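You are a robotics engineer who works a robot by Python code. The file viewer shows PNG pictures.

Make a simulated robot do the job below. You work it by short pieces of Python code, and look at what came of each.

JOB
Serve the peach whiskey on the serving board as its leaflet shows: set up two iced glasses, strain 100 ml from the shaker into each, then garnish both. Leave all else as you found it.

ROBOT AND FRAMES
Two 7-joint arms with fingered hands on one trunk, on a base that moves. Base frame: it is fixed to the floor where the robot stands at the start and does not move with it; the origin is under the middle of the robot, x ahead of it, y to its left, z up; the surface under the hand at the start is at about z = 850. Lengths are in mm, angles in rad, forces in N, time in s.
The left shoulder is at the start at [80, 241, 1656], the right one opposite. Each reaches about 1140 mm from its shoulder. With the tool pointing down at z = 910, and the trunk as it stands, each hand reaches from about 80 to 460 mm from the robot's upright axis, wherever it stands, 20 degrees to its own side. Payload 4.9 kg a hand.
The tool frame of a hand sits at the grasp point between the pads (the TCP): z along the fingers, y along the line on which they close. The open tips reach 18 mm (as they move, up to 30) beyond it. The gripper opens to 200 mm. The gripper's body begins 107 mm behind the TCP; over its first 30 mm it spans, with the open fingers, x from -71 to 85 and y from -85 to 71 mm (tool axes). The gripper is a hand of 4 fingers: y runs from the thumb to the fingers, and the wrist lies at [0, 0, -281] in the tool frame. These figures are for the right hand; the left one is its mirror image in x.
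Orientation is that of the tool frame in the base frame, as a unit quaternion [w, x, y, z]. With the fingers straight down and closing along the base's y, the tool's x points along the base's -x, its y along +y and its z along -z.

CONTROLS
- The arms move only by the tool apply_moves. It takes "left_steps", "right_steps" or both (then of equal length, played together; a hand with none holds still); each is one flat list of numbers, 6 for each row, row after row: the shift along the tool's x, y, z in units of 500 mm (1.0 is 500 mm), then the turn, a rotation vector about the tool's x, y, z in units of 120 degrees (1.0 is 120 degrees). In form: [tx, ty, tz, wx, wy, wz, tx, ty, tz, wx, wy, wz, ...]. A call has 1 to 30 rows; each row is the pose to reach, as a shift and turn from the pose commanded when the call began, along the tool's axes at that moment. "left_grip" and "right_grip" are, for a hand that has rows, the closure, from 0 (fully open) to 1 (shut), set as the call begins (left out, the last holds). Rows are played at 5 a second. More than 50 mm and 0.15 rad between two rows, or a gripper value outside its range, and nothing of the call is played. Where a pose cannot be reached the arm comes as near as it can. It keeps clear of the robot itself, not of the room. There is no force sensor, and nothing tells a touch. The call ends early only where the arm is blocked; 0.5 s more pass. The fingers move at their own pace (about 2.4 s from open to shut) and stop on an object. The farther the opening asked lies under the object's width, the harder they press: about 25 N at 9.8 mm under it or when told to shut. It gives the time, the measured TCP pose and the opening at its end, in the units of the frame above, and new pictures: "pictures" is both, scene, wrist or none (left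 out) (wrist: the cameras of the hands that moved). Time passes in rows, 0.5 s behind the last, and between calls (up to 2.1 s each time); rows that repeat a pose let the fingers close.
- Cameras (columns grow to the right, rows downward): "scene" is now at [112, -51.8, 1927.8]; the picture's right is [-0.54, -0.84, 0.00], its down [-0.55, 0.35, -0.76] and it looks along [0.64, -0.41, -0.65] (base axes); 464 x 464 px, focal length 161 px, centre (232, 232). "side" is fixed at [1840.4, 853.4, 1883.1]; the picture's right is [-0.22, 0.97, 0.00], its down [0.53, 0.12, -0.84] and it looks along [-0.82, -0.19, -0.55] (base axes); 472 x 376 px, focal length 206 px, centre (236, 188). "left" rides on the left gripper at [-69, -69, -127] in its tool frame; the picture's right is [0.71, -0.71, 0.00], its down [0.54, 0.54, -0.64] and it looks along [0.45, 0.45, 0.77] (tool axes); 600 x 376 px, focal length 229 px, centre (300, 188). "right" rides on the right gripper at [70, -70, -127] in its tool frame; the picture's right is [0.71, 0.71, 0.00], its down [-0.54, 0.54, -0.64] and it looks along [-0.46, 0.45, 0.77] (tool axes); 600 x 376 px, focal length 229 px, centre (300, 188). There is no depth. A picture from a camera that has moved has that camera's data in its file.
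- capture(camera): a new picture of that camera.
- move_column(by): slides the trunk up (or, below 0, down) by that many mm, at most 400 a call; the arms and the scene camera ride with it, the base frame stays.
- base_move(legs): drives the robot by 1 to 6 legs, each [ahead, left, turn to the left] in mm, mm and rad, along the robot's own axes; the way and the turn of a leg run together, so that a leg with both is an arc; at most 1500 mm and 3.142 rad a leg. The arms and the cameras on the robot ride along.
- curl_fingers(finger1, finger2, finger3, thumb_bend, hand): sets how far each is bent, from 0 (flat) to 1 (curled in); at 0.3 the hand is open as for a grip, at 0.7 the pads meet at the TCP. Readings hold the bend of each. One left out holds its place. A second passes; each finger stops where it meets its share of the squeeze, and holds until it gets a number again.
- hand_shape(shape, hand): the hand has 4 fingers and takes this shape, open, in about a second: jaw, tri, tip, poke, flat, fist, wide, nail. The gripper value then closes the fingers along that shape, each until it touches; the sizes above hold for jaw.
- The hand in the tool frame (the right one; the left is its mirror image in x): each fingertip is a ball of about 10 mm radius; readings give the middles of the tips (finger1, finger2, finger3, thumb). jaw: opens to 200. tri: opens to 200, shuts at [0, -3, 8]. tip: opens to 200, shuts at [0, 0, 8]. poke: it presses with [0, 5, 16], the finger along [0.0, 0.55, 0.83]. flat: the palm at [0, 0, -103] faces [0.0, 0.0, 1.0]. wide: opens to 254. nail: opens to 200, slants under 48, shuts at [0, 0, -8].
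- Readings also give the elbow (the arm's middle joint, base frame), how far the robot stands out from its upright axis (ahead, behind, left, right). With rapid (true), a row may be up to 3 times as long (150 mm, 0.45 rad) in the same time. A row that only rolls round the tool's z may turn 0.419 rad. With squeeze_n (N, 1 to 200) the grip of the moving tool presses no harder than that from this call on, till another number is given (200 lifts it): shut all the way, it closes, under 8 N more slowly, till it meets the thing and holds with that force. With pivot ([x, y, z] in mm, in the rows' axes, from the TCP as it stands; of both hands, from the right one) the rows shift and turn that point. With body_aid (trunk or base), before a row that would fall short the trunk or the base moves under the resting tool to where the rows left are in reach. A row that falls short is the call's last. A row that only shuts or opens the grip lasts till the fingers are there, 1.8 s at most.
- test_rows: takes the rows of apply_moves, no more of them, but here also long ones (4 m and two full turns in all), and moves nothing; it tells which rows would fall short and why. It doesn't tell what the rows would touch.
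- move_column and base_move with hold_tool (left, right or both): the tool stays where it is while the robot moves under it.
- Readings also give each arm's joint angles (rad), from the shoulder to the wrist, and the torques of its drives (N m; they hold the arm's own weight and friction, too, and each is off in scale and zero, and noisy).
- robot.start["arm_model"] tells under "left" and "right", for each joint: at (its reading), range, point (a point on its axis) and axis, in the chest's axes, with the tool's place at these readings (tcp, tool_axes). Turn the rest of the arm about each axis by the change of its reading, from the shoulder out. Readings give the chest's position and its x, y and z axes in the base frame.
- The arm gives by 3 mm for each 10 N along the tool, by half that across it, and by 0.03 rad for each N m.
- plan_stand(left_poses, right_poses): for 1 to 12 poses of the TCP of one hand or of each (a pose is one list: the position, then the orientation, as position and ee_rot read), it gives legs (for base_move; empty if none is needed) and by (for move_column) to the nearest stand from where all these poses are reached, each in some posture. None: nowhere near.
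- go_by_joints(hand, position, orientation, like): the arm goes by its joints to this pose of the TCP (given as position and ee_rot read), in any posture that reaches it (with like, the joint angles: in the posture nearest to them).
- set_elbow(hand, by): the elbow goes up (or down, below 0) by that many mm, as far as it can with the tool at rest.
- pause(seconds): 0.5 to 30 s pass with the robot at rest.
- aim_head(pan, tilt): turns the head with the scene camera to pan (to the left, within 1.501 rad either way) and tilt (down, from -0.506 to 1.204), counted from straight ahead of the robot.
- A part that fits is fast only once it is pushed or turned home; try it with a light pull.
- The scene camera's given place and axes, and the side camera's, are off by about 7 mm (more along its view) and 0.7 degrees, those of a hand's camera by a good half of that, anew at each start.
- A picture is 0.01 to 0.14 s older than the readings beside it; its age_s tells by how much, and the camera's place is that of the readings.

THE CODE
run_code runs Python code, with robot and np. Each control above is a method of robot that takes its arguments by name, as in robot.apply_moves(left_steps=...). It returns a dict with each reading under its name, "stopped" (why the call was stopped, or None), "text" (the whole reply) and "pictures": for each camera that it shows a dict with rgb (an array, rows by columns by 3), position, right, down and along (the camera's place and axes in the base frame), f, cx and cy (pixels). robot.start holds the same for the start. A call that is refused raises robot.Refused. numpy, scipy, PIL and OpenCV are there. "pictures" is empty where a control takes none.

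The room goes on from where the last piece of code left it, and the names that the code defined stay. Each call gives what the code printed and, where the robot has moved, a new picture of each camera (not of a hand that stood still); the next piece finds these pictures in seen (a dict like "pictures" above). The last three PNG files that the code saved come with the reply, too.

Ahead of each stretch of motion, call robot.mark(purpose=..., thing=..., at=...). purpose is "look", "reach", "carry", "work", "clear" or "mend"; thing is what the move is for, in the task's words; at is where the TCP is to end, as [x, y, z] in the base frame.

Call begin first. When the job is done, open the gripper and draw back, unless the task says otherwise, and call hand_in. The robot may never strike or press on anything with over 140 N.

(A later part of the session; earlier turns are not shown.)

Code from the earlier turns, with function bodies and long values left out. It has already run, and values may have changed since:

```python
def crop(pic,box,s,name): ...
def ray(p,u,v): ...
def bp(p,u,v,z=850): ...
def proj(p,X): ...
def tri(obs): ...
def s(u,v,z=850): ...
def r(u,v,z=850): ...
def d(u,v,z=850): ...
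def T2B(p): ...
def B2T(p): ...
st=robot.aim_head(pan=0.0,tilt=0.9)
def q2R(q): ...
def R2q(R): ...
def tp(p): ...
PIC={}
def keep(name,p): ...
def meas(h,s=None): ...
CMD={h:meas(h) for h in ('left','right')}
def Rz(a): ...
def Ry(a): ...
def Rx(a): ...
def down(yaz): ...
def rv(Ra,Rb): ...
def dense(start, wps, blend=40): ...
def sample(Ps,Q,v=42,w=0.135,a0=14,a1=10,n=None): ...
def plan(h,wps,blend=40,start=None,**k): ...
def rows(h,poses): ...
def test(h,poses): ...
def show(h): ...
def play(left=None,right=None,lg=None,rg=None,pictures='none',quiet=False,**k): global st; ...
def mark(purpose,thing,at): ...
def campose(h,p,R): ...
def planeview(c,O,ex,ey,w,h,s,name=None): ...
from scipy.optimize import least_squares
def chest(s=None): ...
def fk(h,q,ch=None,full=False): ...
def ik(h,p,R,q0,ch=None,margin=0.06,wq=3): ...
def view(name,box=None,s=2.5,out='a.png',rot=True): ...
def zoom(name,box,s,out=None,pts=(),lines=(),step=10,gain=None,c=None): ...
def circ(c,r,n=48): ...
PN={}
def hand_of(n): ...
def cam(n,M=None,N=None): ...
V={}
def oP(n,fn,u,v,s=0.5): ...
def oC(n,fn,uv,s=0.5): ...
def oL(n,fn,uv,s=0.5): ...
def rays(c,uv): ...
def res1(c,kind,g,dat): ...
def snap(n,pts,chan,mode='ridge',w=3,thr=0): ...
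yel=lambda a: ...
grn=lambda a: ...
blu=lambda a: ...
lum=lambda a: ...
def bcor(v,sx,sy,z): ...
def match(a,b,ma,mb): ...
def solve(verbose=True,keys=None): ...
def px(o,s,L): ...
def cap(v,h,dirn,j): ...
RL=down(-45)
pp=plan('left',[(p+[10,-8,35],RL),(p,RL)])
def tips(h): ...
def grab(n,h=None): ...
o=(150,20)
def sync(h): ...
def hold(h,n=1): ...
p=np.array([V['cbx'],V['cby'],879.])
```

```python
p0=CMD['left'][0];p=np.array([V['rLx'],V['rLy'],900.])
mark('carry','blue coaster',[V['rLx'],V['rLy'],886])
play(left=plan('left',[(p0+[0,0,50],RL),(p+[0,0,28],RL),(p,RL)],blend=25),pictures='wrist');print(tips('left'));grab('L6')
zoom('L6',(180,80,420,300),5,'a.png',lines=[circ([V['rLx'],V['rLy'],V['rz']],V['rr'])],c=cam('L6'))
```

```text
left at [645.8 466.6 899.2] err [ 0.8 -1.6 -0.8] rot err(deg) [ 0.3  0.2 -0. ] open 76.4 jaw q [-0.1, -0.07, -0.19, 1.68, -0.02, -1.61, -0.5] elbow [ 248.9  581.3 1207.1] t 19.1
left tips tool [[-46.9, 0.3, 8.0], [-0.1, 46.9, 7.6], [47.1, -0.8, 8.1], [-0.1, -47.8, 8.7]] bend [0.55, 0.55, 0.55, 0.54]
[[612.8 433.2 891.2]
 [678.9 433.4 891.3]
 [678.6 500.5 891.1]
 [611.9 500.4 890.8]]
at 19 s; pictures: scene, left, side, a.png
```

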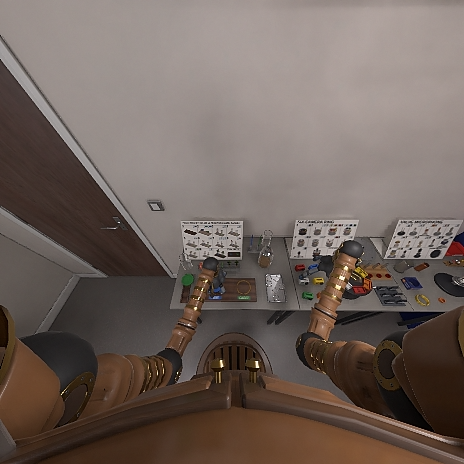

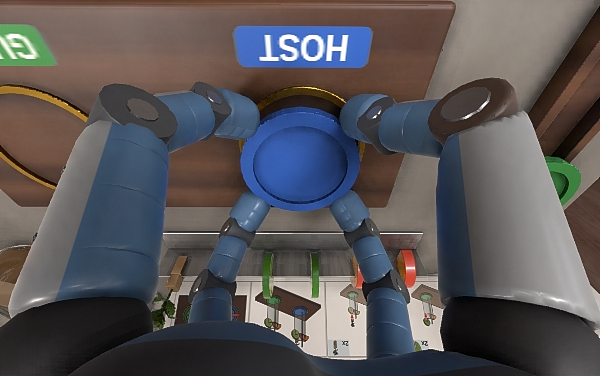

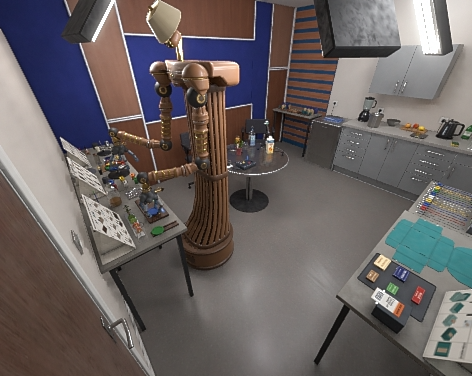

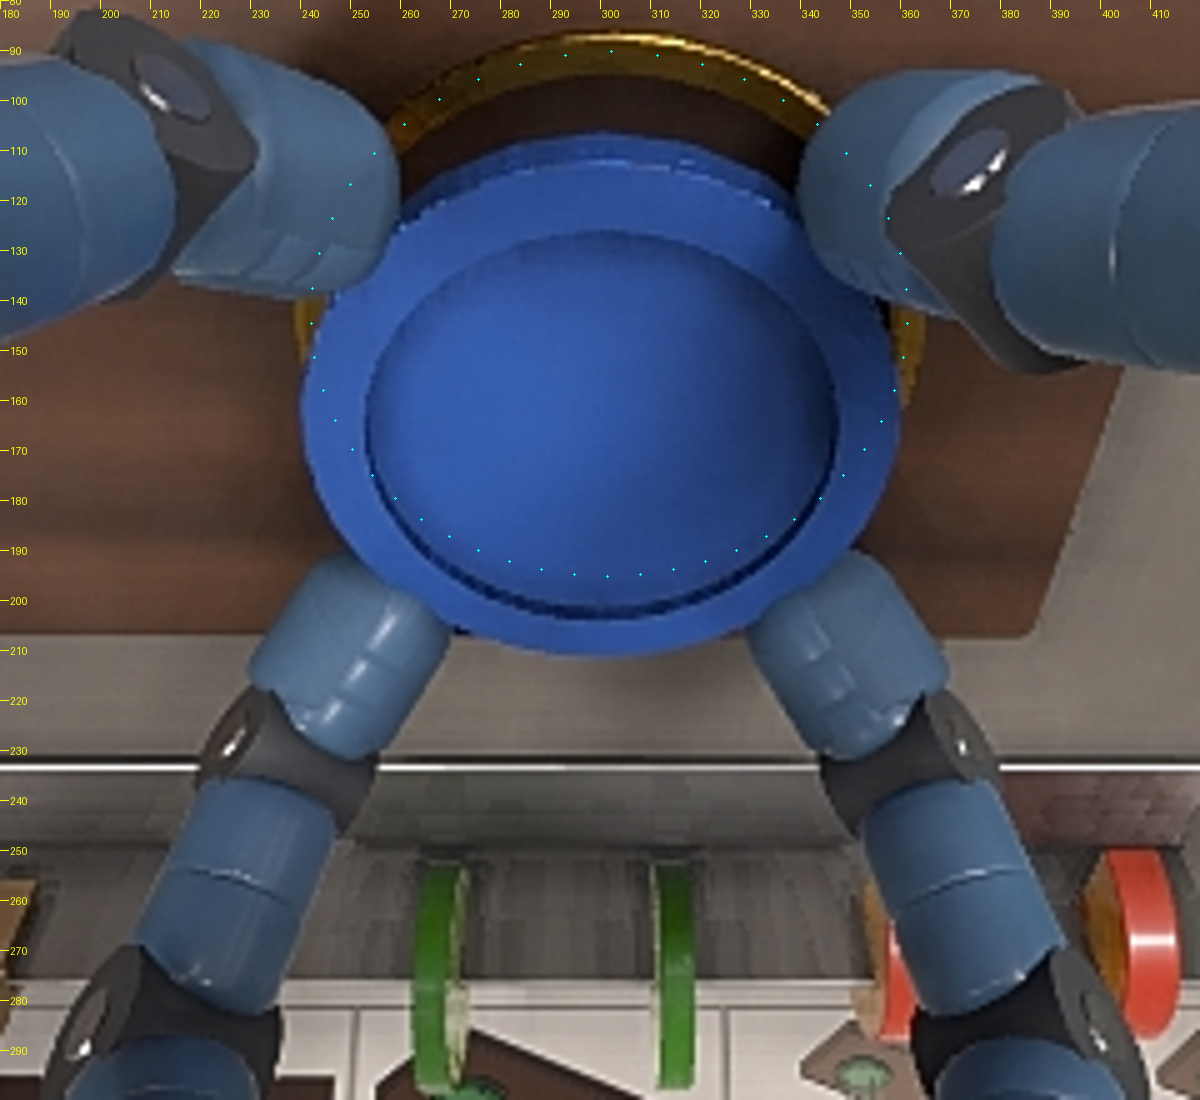

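```python
o=(180,80)
V.update(hx=645.,hy=467.,hz=891.)
outer=px(o,5,[(301,405),(325,505),(440,622),(600,657),(760,625),(880,505),(901,405),(600,162),(480,183),(730,186)])
inner=px(o,5,[(365,430),(395,525),(480,595),(600,621),(720,597),(808,525),(839,430),(770,290),(600,229),(432,290)])
oC('L6',lambda v:(v['hx'],v['hy'],v['hz'],v['cr']),outer);oC('L6',lambda v:(v['hx'],v['hy'],v['hz'],v['cri']),inner)
oC('L5',lambda v:(v['cgx'],v['cgy'],v['cz'],v['cr']),px(o,5,[(399,850),(440,925),(520,964),(610,975),(700,964),(785,920),(820,850),(610,735),(510,749),(710,750)]))
oC('L5',lambda v:(v['cgx'],v['cgy'],v['cz'],v['cri']),px(o,5,[(444,865),(490,928),(610,957),(730,928),(776,865),(610,765)]))
oC('L5',lambda v:(v['cgx'],v['cgy'],v['cz0'],v['cr']),px(o,5,[(610,695),(510,712),(715,713)]))
oC('L6',lambda v:(v['rLx'],v['rLy'],v['rz'],v['rr']),px(o,5,[(420,122),(500,74),(610,53),(720,70),(810,118),(908,320),(309,320)]),0.7)
oP('L6',lambda v:bcor(v,1,1,'zb'),*px(o,5,(1031,639)),0.7)
oL('L6',lambda v:[bcor(v,1,1,'zb'),bcor(v,1,-1,'zb')],px(o,5,[(10,633),(430,635)]))
solve(keys=['z','r','c','h']);print(np.array([V['hx'],V['hy'],V['hz']])-meas('left')[0],PN['L6'])
```

```text
resid Ltool p [488.3  22.2] 1.01
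  resid Ltool p [402.5 258.8] 1.14
cost 46.6 mount {'left': array([-0. ,  1.2, 11.2, -7.8, -1.3, -2.2]), 'right': array([ 2.7, -2.6,  1.6,  1.1, -2.2, -3.4])} sd [0.3 1.2 1.3 1.9 1.9 1.3 0.4 1.2 1.6 1.9 2.2 1.7]
zt=850.6±1.8  zb=867.4±1.7  rLx=645.0±0.6  rLy=468.4±0.4  rRx=644.0±0.6  rRy=289.5±0.7  rr=43.4±0.2  rz=872.1±1.7  cgx=694.1±0.8  cgy=662.8±0.4  cbx=594.1±0.7  cby=662.9±0.4  cz=871.4±1.8  cr=39.9±0.2  cri=31.6±0.2  rdif=-0.7±0.7  cz0=863.1±1.8  hx=646.7±0.8  hy=467.0±0.5  hz=892.8±1.8
[ 0.9  0.4 -6.4] [-0.  -0.3  0.2  0.8 -0.2  0.2]
at 19 s; pictures: none, as the robot has not moved
```

```python
p=CMD['left'][0]+[V['rLx']-V['hx'],V['rLy']-V['hy'],889.7-meas('left')[0][2]]
mark('carry','blue coaster',p)
play(left=plan('left',[(p,RL)],a0=5,a1=3),pictures='wrist');grab('L7')
off=np.array([0.9,0.4,-6.4]);print(meas('left')[0]+off,V['rLx'],V['rLy'])
zoom('L7',(180,80,420,300),5,'a.png',lines=[circ([V['rLx'],V['rLy'],V['rz']],V['rr'])],c=cam('L7'))
```

```text
left at [643.9 468.1 892.3] err [ 0.6 -1.5  1.8] rot err(deg) [ 0.   0.  -0.1] open 76.6 jaw q [-0.1, -0.07, -0.19, 1.66, -0.01, -1.59, -0.51] elbow [ 246.3  582.5 1207.6] t 20.1
[644.8 468.5 885.9] 645.0016162324346 468.3899330832041
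at 20 s; pictures: scene, left, side, a.png
```

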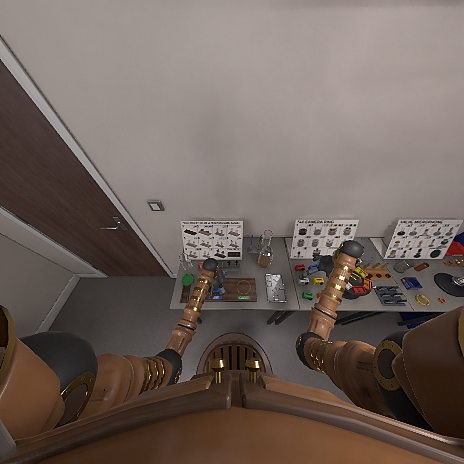

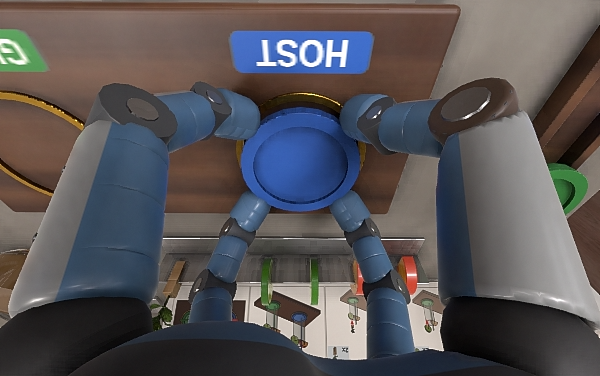

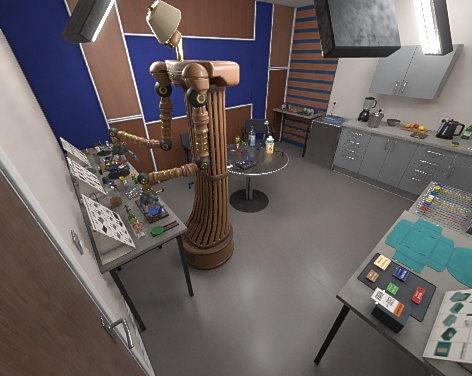

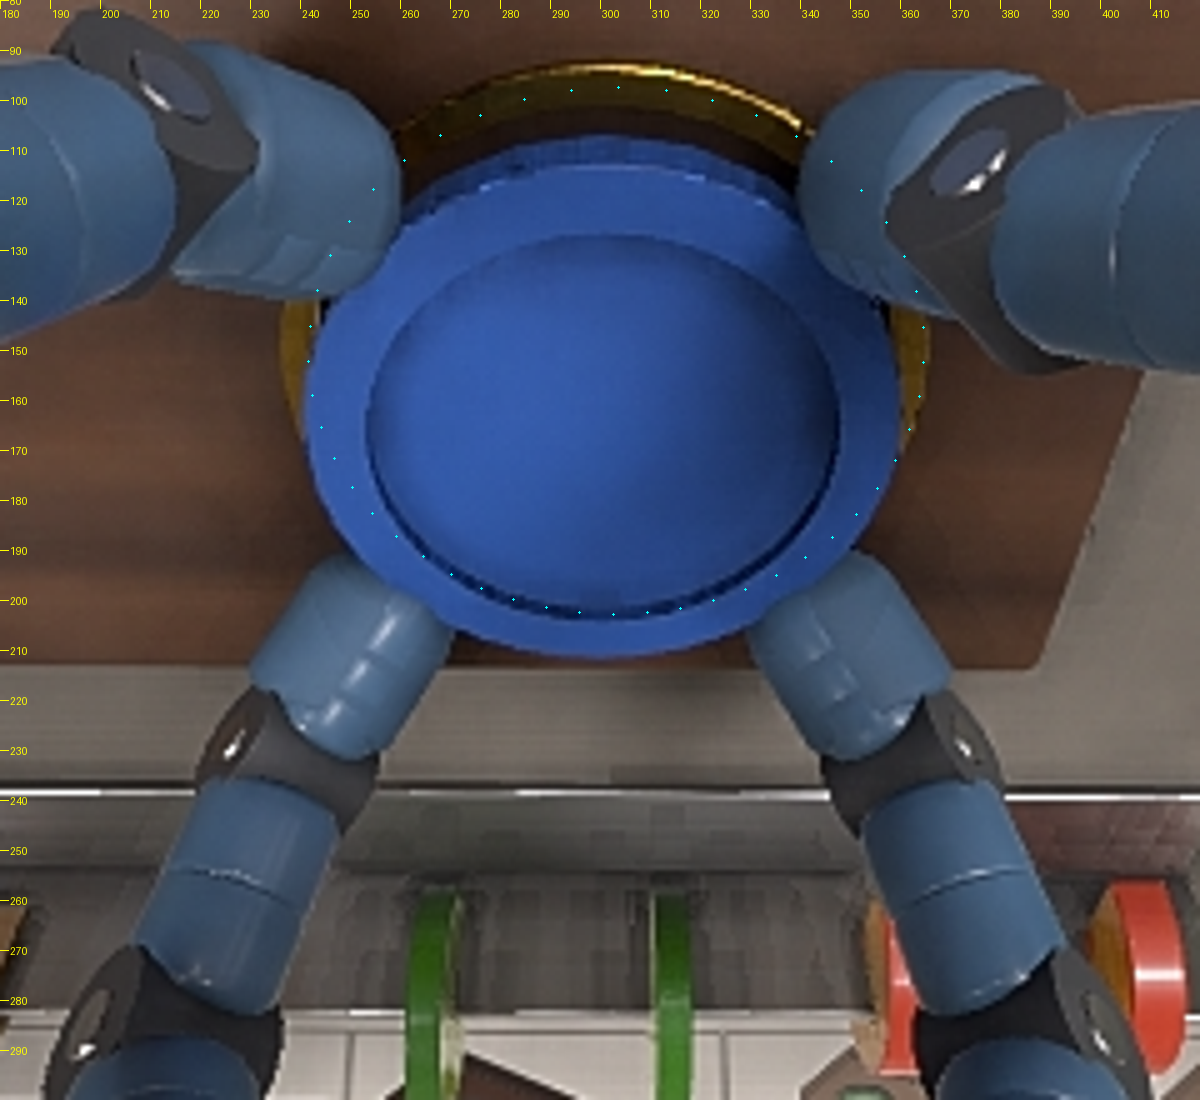

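```python
mark('clear','blue coaster',CMD['left'][0]+[0,0,40])
play(left=hold('left'),lg=0.5)
p0=CMD['left'][0]
play(left=plan('left',[(p0+[0,0,40],RL)]),pictures='wrist');grab('L8')
zoom('L8',(180,40,420,260),5,'a.png',lines=[circ([V['rLx'],V['rLy'],V['zb']+8.3],V['cr'])],c=cam('L8'))
```

```text
left at [643.4 467.4 888.6] err [ 0.2 -2.2 -1.9] rot err(deg) [ 0.1  0.1 -0.1] open 100.6 jaw q [-0.1, -0.07, -0.19, 1.66, -0.02, -1.58, -0.51] elbow [ 245.5  582.8 1207.4] t 21.8
left at [645.1 468.7 928.9] err [ 1.9 -0.9 -1.6] rot err(deg) [ 0.  0. -0.] open 100.1 jaw q [-0.1, -0.08, -0.19, 1.76, -0.02, -1.68, -0.51] elbow [ 241.7  585.9 1207.1] t 22.8
at 23 s; pictures: scene, left, side, a.png
```

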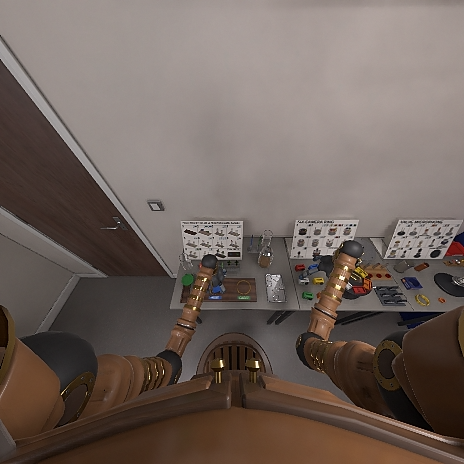

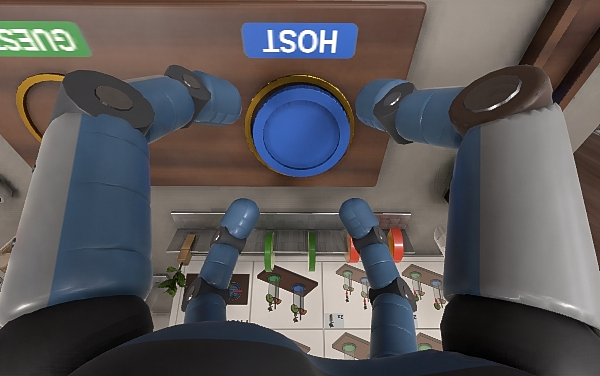

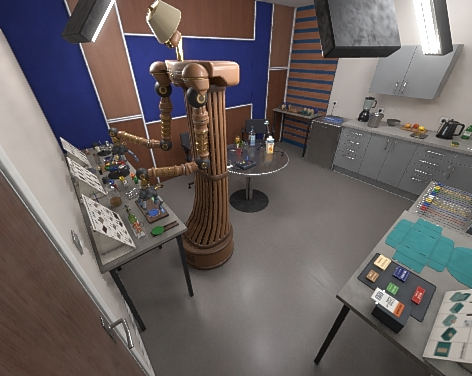

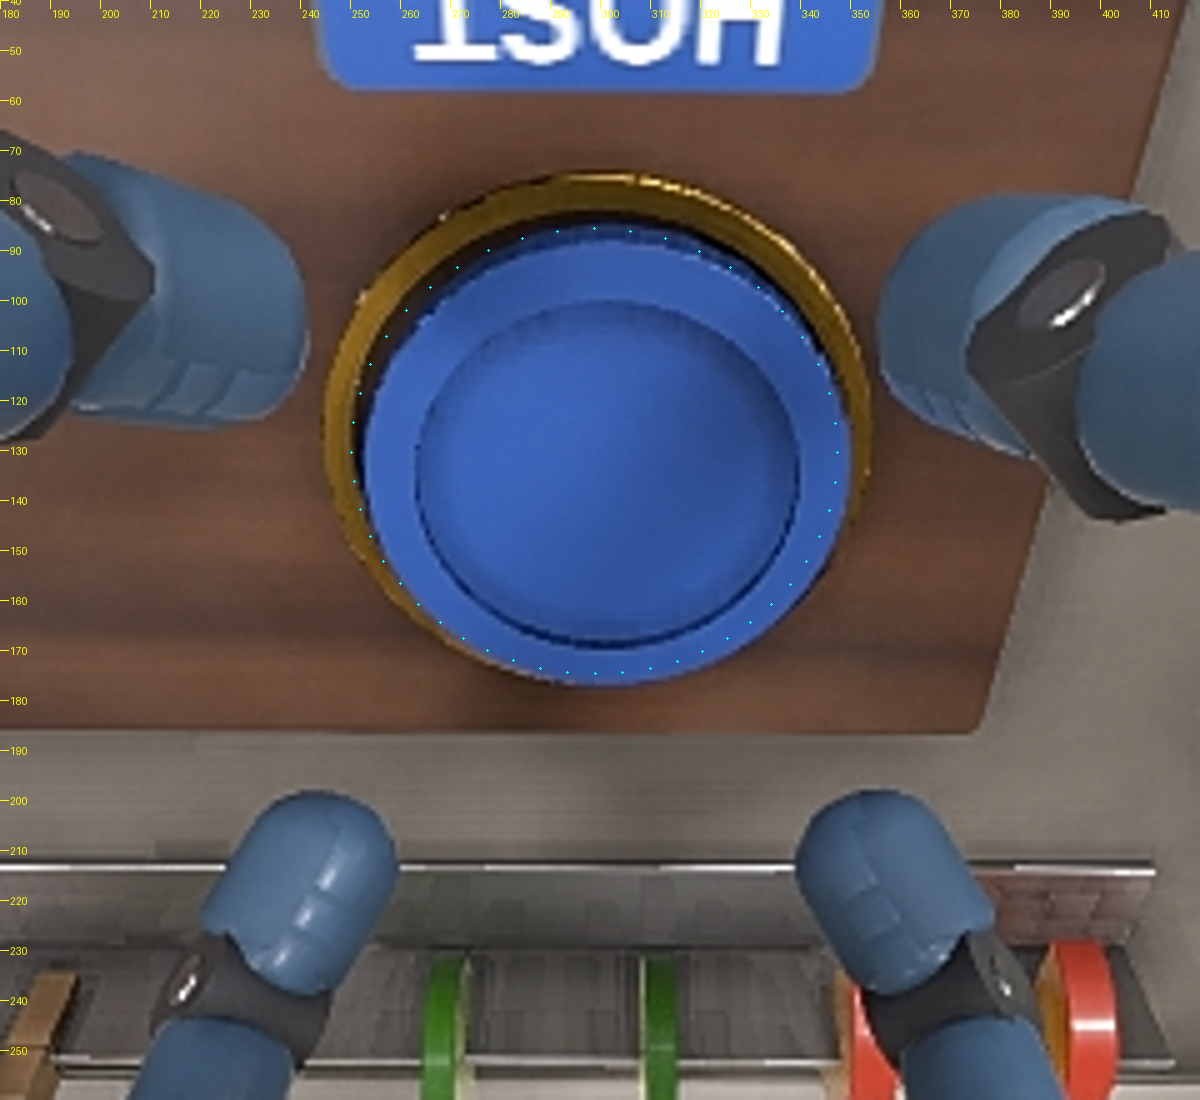

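```python
o=(180,40)
c=cam('L8')
out8=px(o,5,[(364,460),(385,560),(460,648),(605,686),(740,652),(825,565),(851,460),(810,340),(720,264),(605,240),(490,268),(400,345)])
in8=px(o,5,[(414,470),(440,565),(510,628),(607,650),(705,626),(775,562),(801,470),(750,352),(607,300),(465,352)])
def fitcirc(c,sets,x0,tilt=True,fixz=None):
    def f(x):
        n=np.array([x[3],x[4],1.]) if tilt else np.array([0,0,1.]);C=np.array([x[0],x[1],x[2] if fixz is None else fixz]);r=[]
        for uv,rad in sets:
            d=rays(c,uv);X=c['position']+d*(((C-c['position'])@n)/(d@n))[:,None];r.append(np.linalg.norm(X-C,axis=1)-rad)
        return np.concatenate(r+[x[3:]*1e-3])
    o=least_squares(f,np.r_[x0,0,0]);return o.x[:3],np.degrees(o.x[3:]),np.sqrt(np.mean(o.fun**2))
print(fitcirc(c,[(out8,V['cr']),(in8,V['cri'])],[645,468,875]))
print(fitcirc(c,[(out8,V['cr']),(in8,V['cri'])],[645,468,875],tilt=False))
print('held',fitcirc(cam('L6'),[(outer,V['cr']),(inner,V['cri'])],[645,468,890]))
ringo=px(o,5,[(322,430),(345,330),(400,250),(490,192),(598,170),(710,194),(800,256),(855,340),(873,430),(345,535),(400,612)])
ringi=px(o,5,[(352,430),(372,350),(425,280),(510,228),(598,212),(700,234),(775,290),(822,360)])
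for z in (867.4,870,872): 
    for uv in (ringo,ringi):
        X=np.array([bp(c,*a,z) for a in uv]);A=np.c_[2*X[:,:2],np.ones(len(X))];s_=np.linalg.lstsq(A,(X[:,:2]**2).sum(1),rcond=None)[0];print(z,s_[:2],np.sqrt(s_[2]+s_[:2]@s_[:2]))
keep('D8',seen['side']);zoom('D8',(130,185,180,235),20,'b.png')
zoom('L8',(235,65,365,190),10,'a.png',gain=1.6)
```

```text
(array([645.7, 470.4, 878.5]), array([-0.6,  0.6]), np.float64(0.23991469947985036))
(array([645.6, 470.3, 878.9]), array([0., 0.]), np.float64(0.26000660151901717))
held (array([646.8, 466.9, 892.6]), array([-0.2, -0.5]), np.float64(0.20669892603588874))
867.4 [647.  468.8] 47.14538982628341
867.4 [646.7 468.4] 41.319434951002584
870 [645.6 468.8] 46.46584197566223
870 [645.3 468.4] 40.72386169743186
872 [644.6 468.8] 45.943112859798966
872 [644.3 468.4] 40.26572842544433
at 23 s; pictures: b.png, a.png
```

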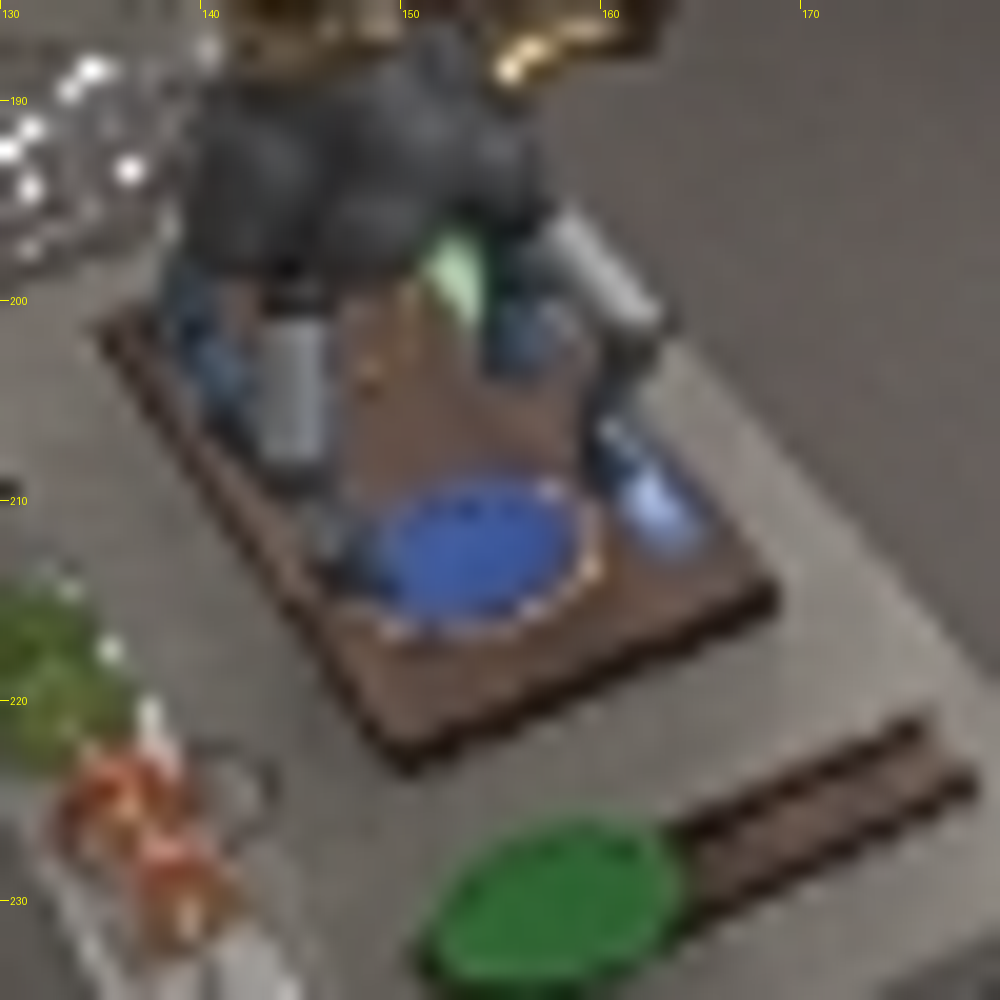

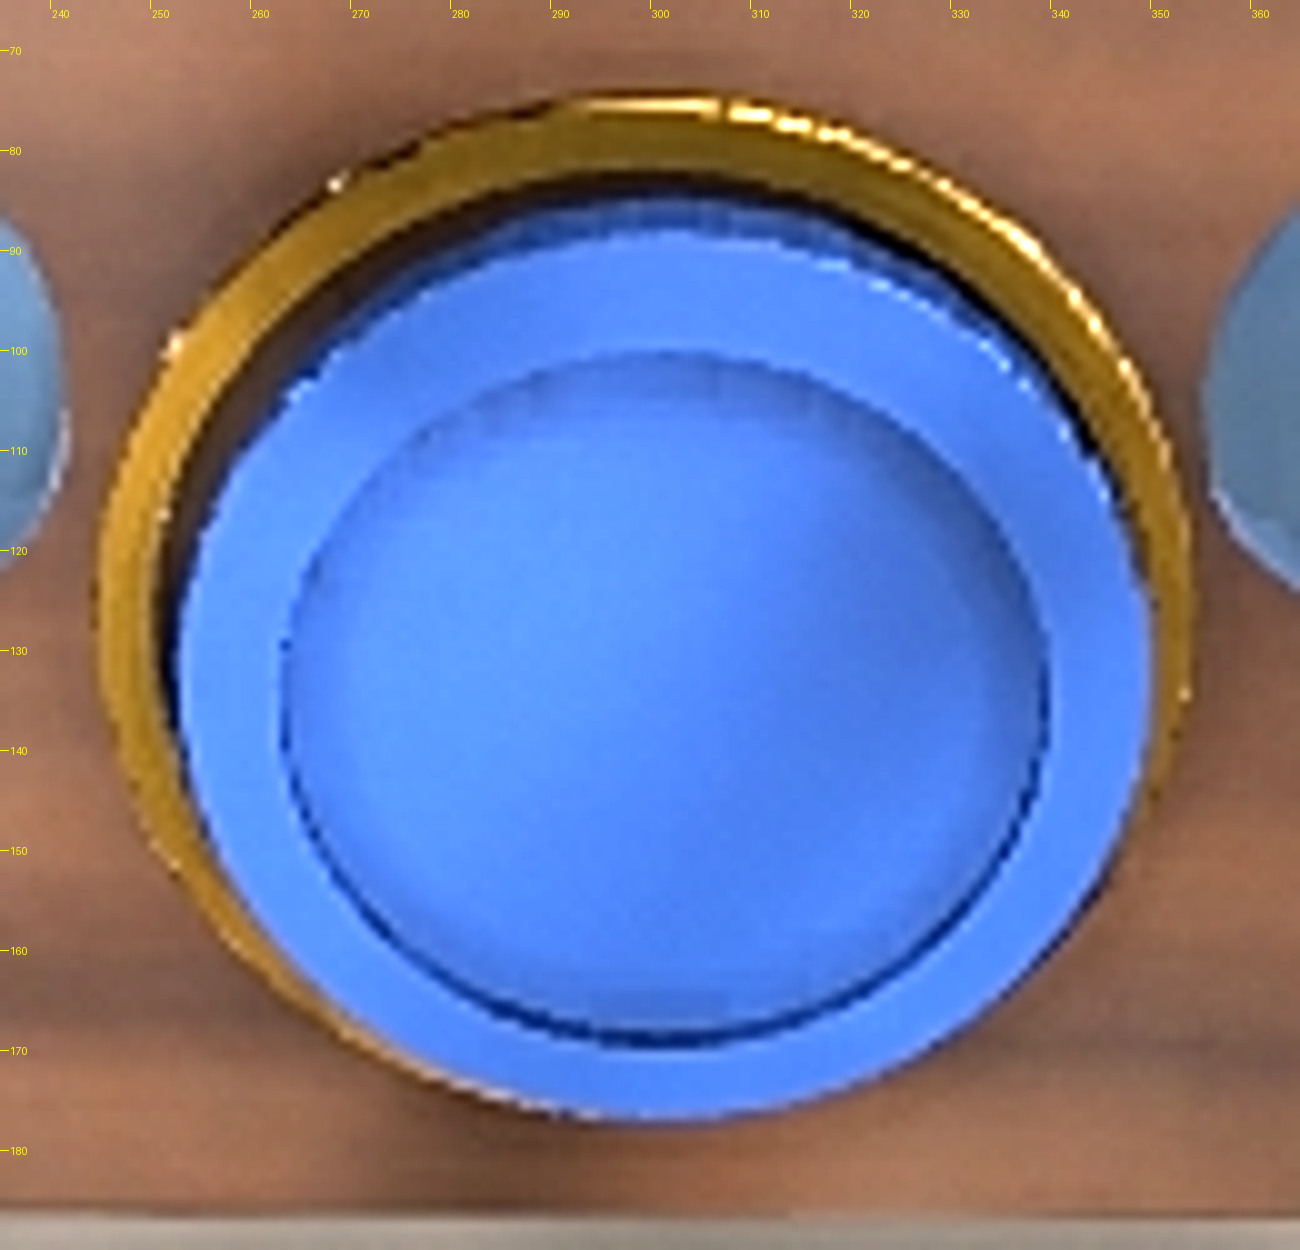

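```python
CMD['left']=(CMD['left'][0]+[0.9,-1.3,-1.2],CMD['left'][1])
p=np.array([V['cgx'],V['cgy'],879.])
mark('reach','green coaster',p)
play(left=plan('left',[(p+[-30,-30,52],RL),(p+[-6,-1,22],RL)],blend=25),pictures='wrist');grab('L9');print(tips('left'))
zoom('L9',(180,80,420,376),4,'a.png',lines=[circ([V['cgx'],V['cgy'],V['cz']],V['cr']),circ([V['g1x'],V['g1y'],V['zt']],V['g1r']),circ([V['g1x'],V['g1y'],V['g1z']],V['g1r'])],c=cam('L9'))
```

```text
left at [687.3 661.2 901.2] err [-0.8 -0.6  0.2] rot err(deg) [0.  0.2 0.1] open 100.1 jaw q [0.09, -0.01, 0.06, 1.61, 0.0, -1.61, -0.94] elbow [ 277.8  597.  1208.9] t 24.7
left tips tool [[-59.8, 0.4, 7.8], [-0.2, 60.0, 7.9], [60.0, -0.3, 7.7], [-0.3, -58.0, 7.8]] bend [0.5, 0.5, 0.5, 0.5]
[[645.3 618.5 893.5]
 [729.6 618.7 893.2]
 [729.4 703.9 893.4]
 [645.9 701.9 893.5]]
at 25 s; pictures: scene, left, side, a.png
```

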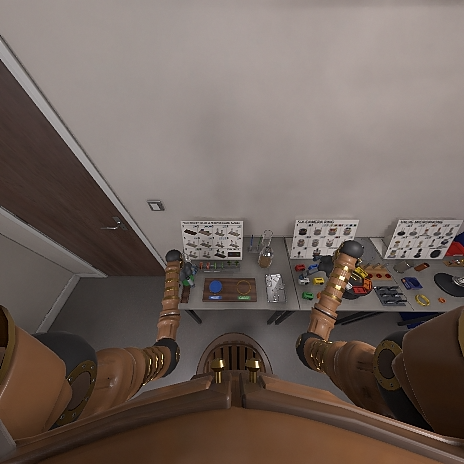

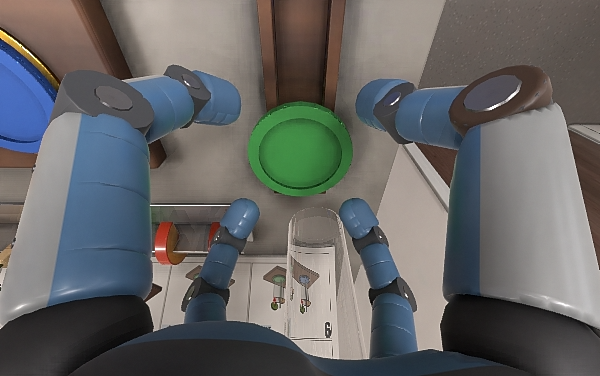

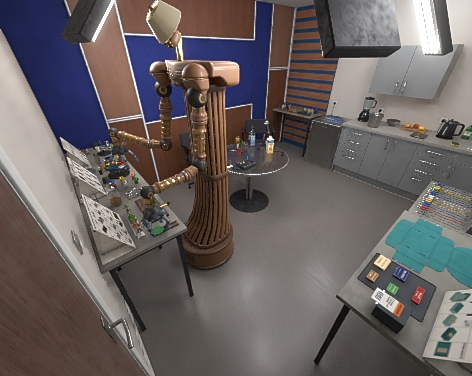

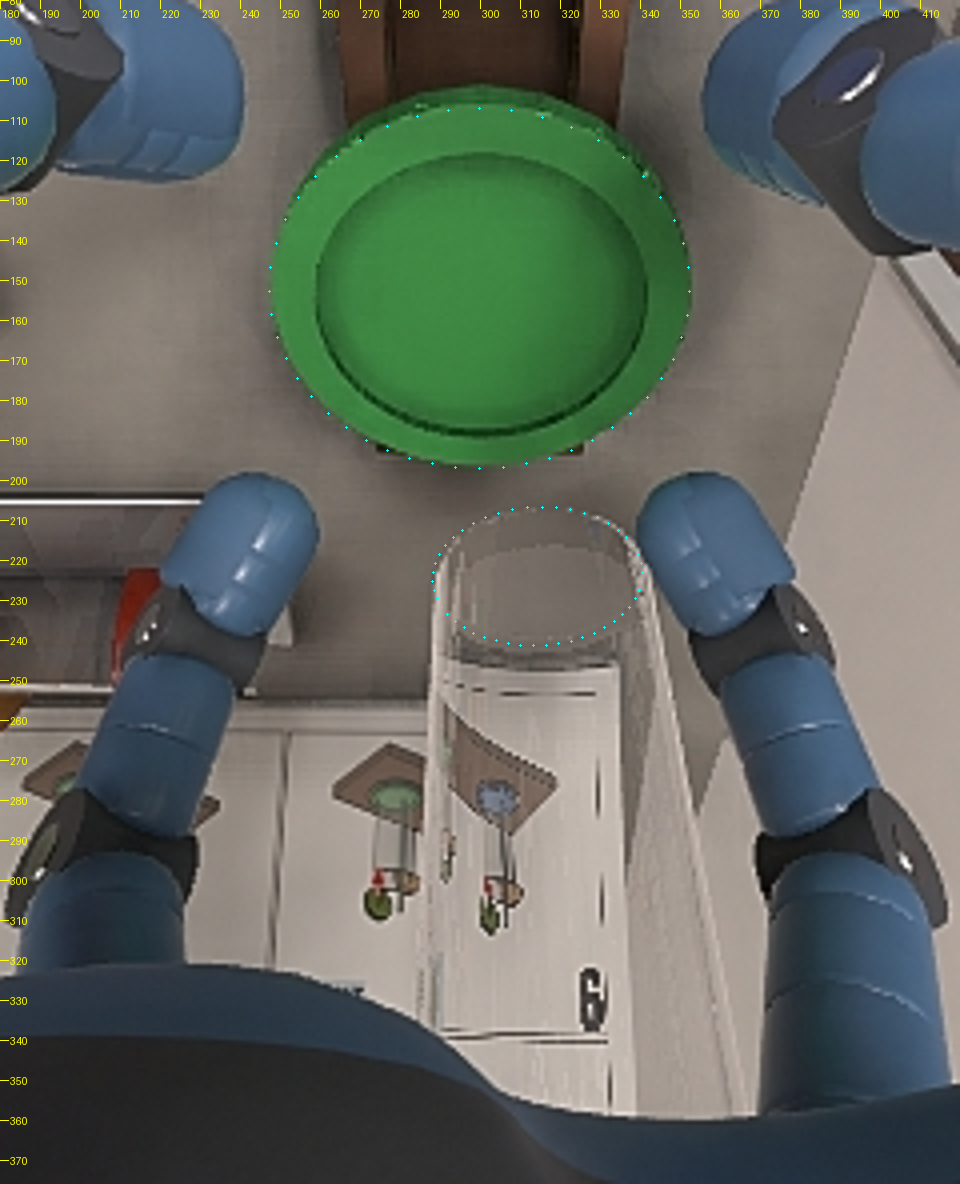

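```python
p=np.array([V['cgx']-0.5,V['cgy']+0.5,879.])
play(left=plan('left',[(p,RL)],a0=8,a1=5))
play(left=hold('left'),lg=1.0,squeeze_n=8)
if 73<st['left_opening']<80:
    p0=CMD['left'][0];p=np.array([V['rRx'],V['rRy'],901.])
    mark('carry','green coaster',[V['rRx'],V['rRy'],891])
    play(left=plan('left',[(p0+[-6,0,35],RL),(p0+[-50,-70,55],RL),(p+[0,0,32],RL),(p,RL)],blend=25),pictures='wrist');print(tips('left'));grab('L10')
    zoom('L10',(180,80,420,300),5,'a.png',lines=[circ([V['rRx'],V['rRy'],V['rz']],V['rr'])],c=cam('L10'))
```

```text
left at [692.5 663.2 879.1] err [-1.1 -0.1  0.1] rot err(deg) [ 0.1  0.1 -0. ] open 100.1 jaw q [0.09, 0.01, 0.06, 1.54, -0.0, -1.55, -0.95] elbow [ 281.6  599.9 1207.9] t 25.8
left at [694.1 664.1 879.3] err [0.5 0.9 0.3] rot err(deg) [0.1 0.1 0.1] open 77.4 jaw q [0.09, 0.01, 0.06, 1.54, -0.0, -1.55, -0.94] elbow [ 282.1  599.4 1212.5] t 27.4
left at [644.3 287.7 900.3] err [ 0.3 -1.8 -0.7] rot err(deg) [0.2 0.2 0.1] open 76.6 jaw q [-0.31, 0.12, -0.39, 1.48, 0.04, -1.59, -0.1] elbow [ 321.5  552.5 1218.2] t 30.6
left tips tool [[-48.0, -0.1, 7.9], [-0.6, 47.7, 8.7], [46.8, 0.4, 7.2], [0.4, -45.7, 7.4]] bend [0.55, 0.55, 0.55, 0.55]
[[610.3 253.8 892.4]
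 [677.6 253.6 891.4]
 [677.6 320.6 893.1]
 [612.2 320.3 893.1]]
at 31 s; pictures: scene, left, side, a.png
```

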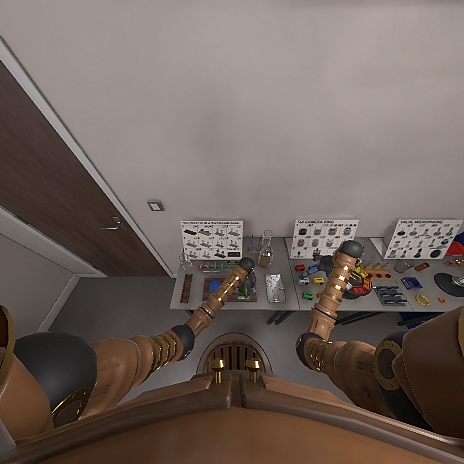

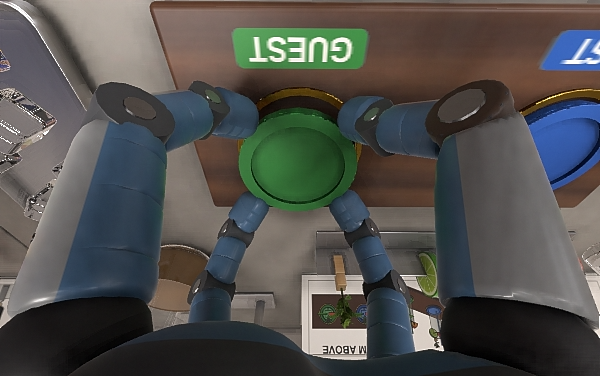

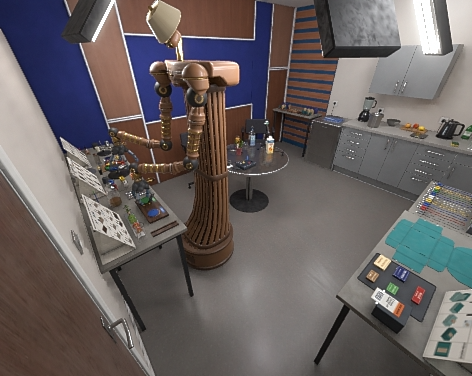

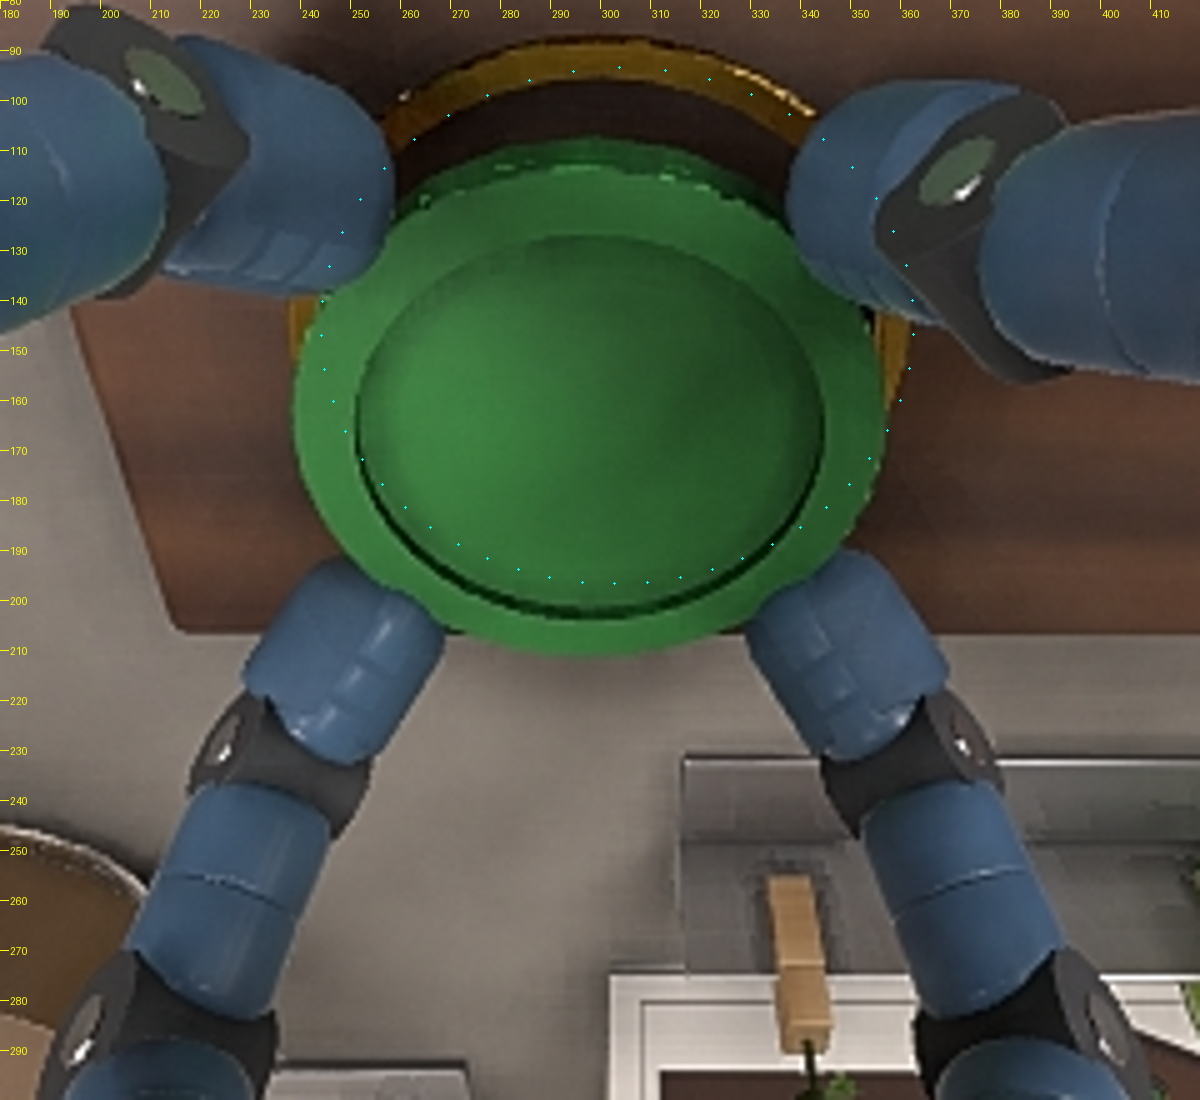

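```python
p=CMD['left'][0]+[-1.9,0.5,891.3-meas('left')[0][2]]
mark('carry','green coaster',p)
play(left=plan('left',[(p,RL)],a0=5,a1=3))
mark('clear','green coaster',p+[0,0,45])
play(left=hold('left'),lg=0.5)
play(left=plan('left',[(p+[0,0,45],RL)]),pictures='wrist');grab('L11')
zoom('L11',(180,40,420,260),5,'a.png',lines=[circ([V['rRx'],V['rRy'],878.5],V['cr'])],c=cam('L11'))
```

```text
left at [643.2 289.4 892. ] err [ 1.1 -0.6  0. ] rot err(deg) [ 0.  0. -0.] open 76.7 jaw q [-0.31, 0.11, -0.38, 1.46, 0.04, -1.57, -0.1] elbow [ 318.8  548.5 1216.5] t 31.5
left at [642.5 289.5 890.7] err [ 0.4 -0.5 -1.3] rot err(deg) [0.1 0.1 0.1] open 99.4 jaw q [-0.31, 0.12, -0.38, 1.46, 0.04, -1.57, -0.1] elbow [ 318.8  548.5 1216.5] t 32.9
left at [641.4 289.4 936.1] err [-0.7 -0.6 -0.9] rot err(deg) [0.1 0.1 0.1] open 99.7 jaw q [-0.31, 0.11, -0.38, 1.58, 0.04, -1.68, -0.1] elbow [ 318.7  554.4 1214.8] t 34.2
at 34 s; pictures: scene, left, side, a.png
```

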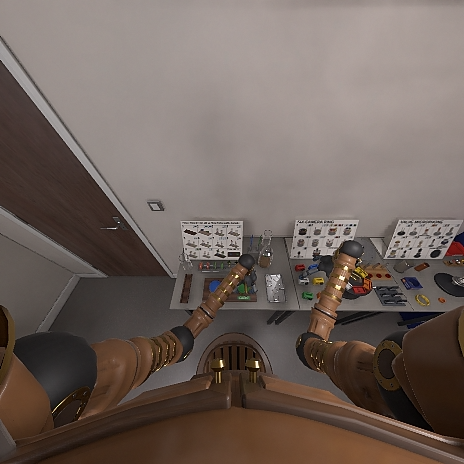

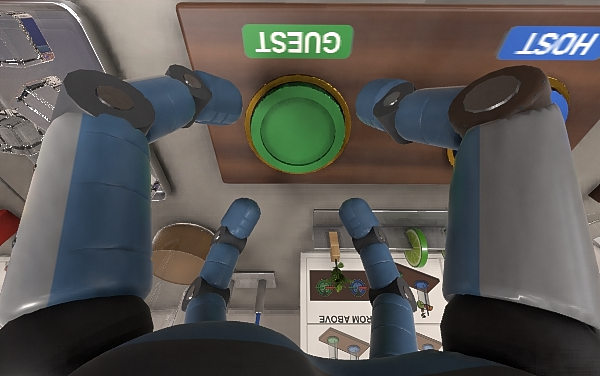

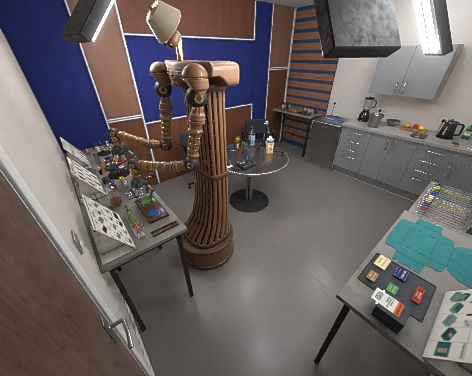

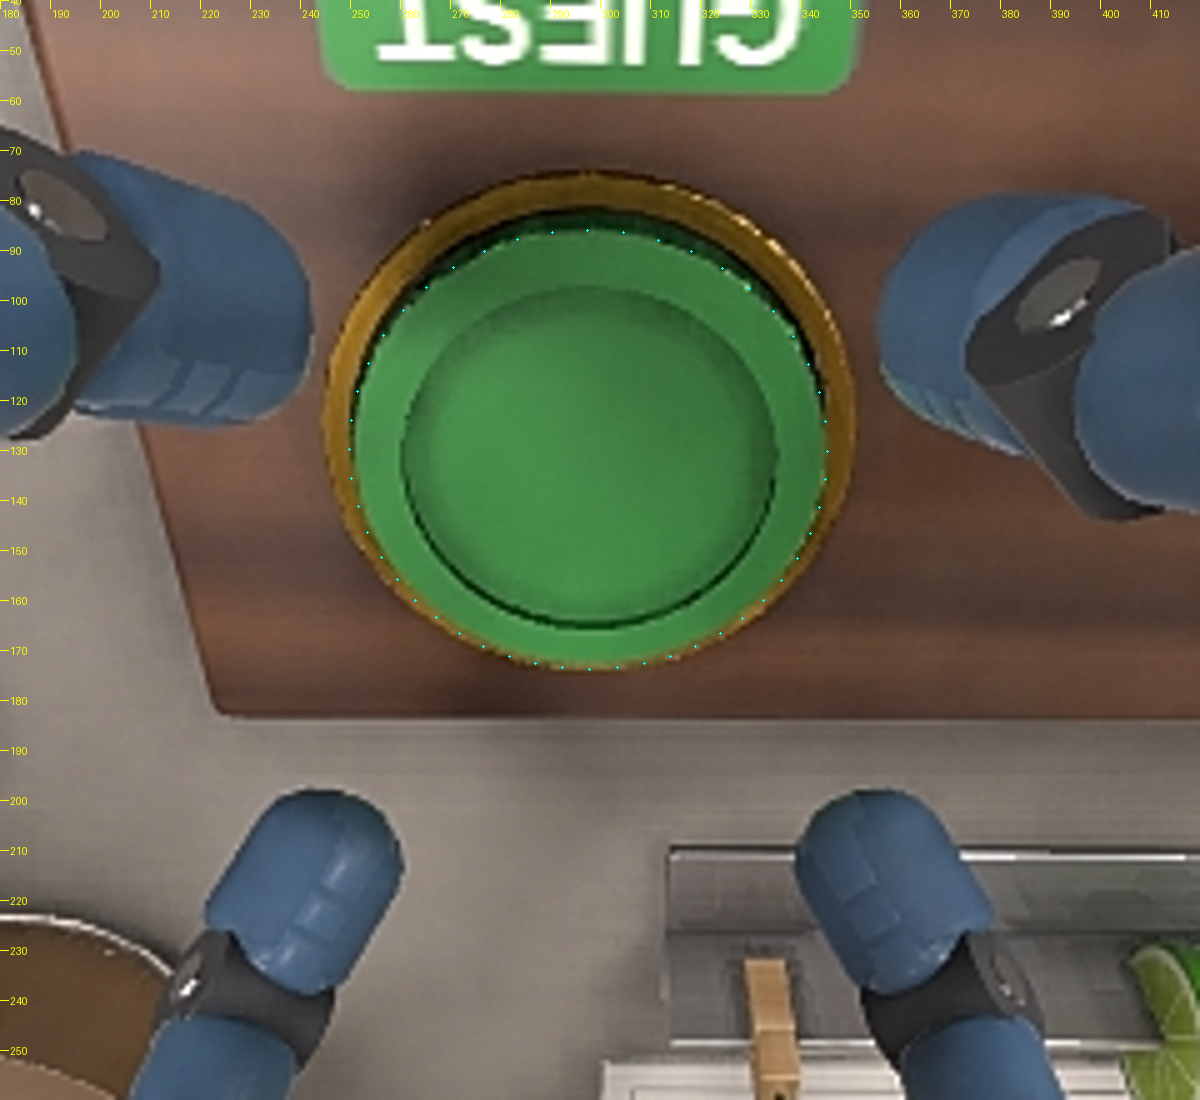

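```python
o=(180,40)
out11=px(o,5,[(354,450),(378,550),(455,628),(590,665),(720,632),(800,552),(826,450),(785,325),(700,252),(590,227),(478,254),(392,328)])
in11=px(o,5,[(401,455),(425,548),(495,608),(590,631),(685,608),(753,546),(779,455),(728,338),(590,285),(452,338)])
print(fitcirc(cam('L11'),[(out11,V['cr']),(in11,V['cri'])],[645,290,875]))
print(fitcirc(cam('L11'),[(out11,V['cr']),(in11,V['cri'])],[645,290,875],tilt=False))
zoom('L10',(510,70,600,210),7,'a.png')
zoom('right1',(225,200,400,335),8,'b.png',gain=1.5)
keep('S11',seen['scene']);zoom('S11',(170,210,300,310),10,'c.png')
```

```text
(array([644. , 289.7, 877.7]), array([-0.2,  0.8]), np.float64(0.2342409156940609))
(array([643.9, 289.6, 877.8]), array([0., 0.]), np.float64(0.2504402280662186))
at 34 s; pictures: a.png, b.png, c.png
```

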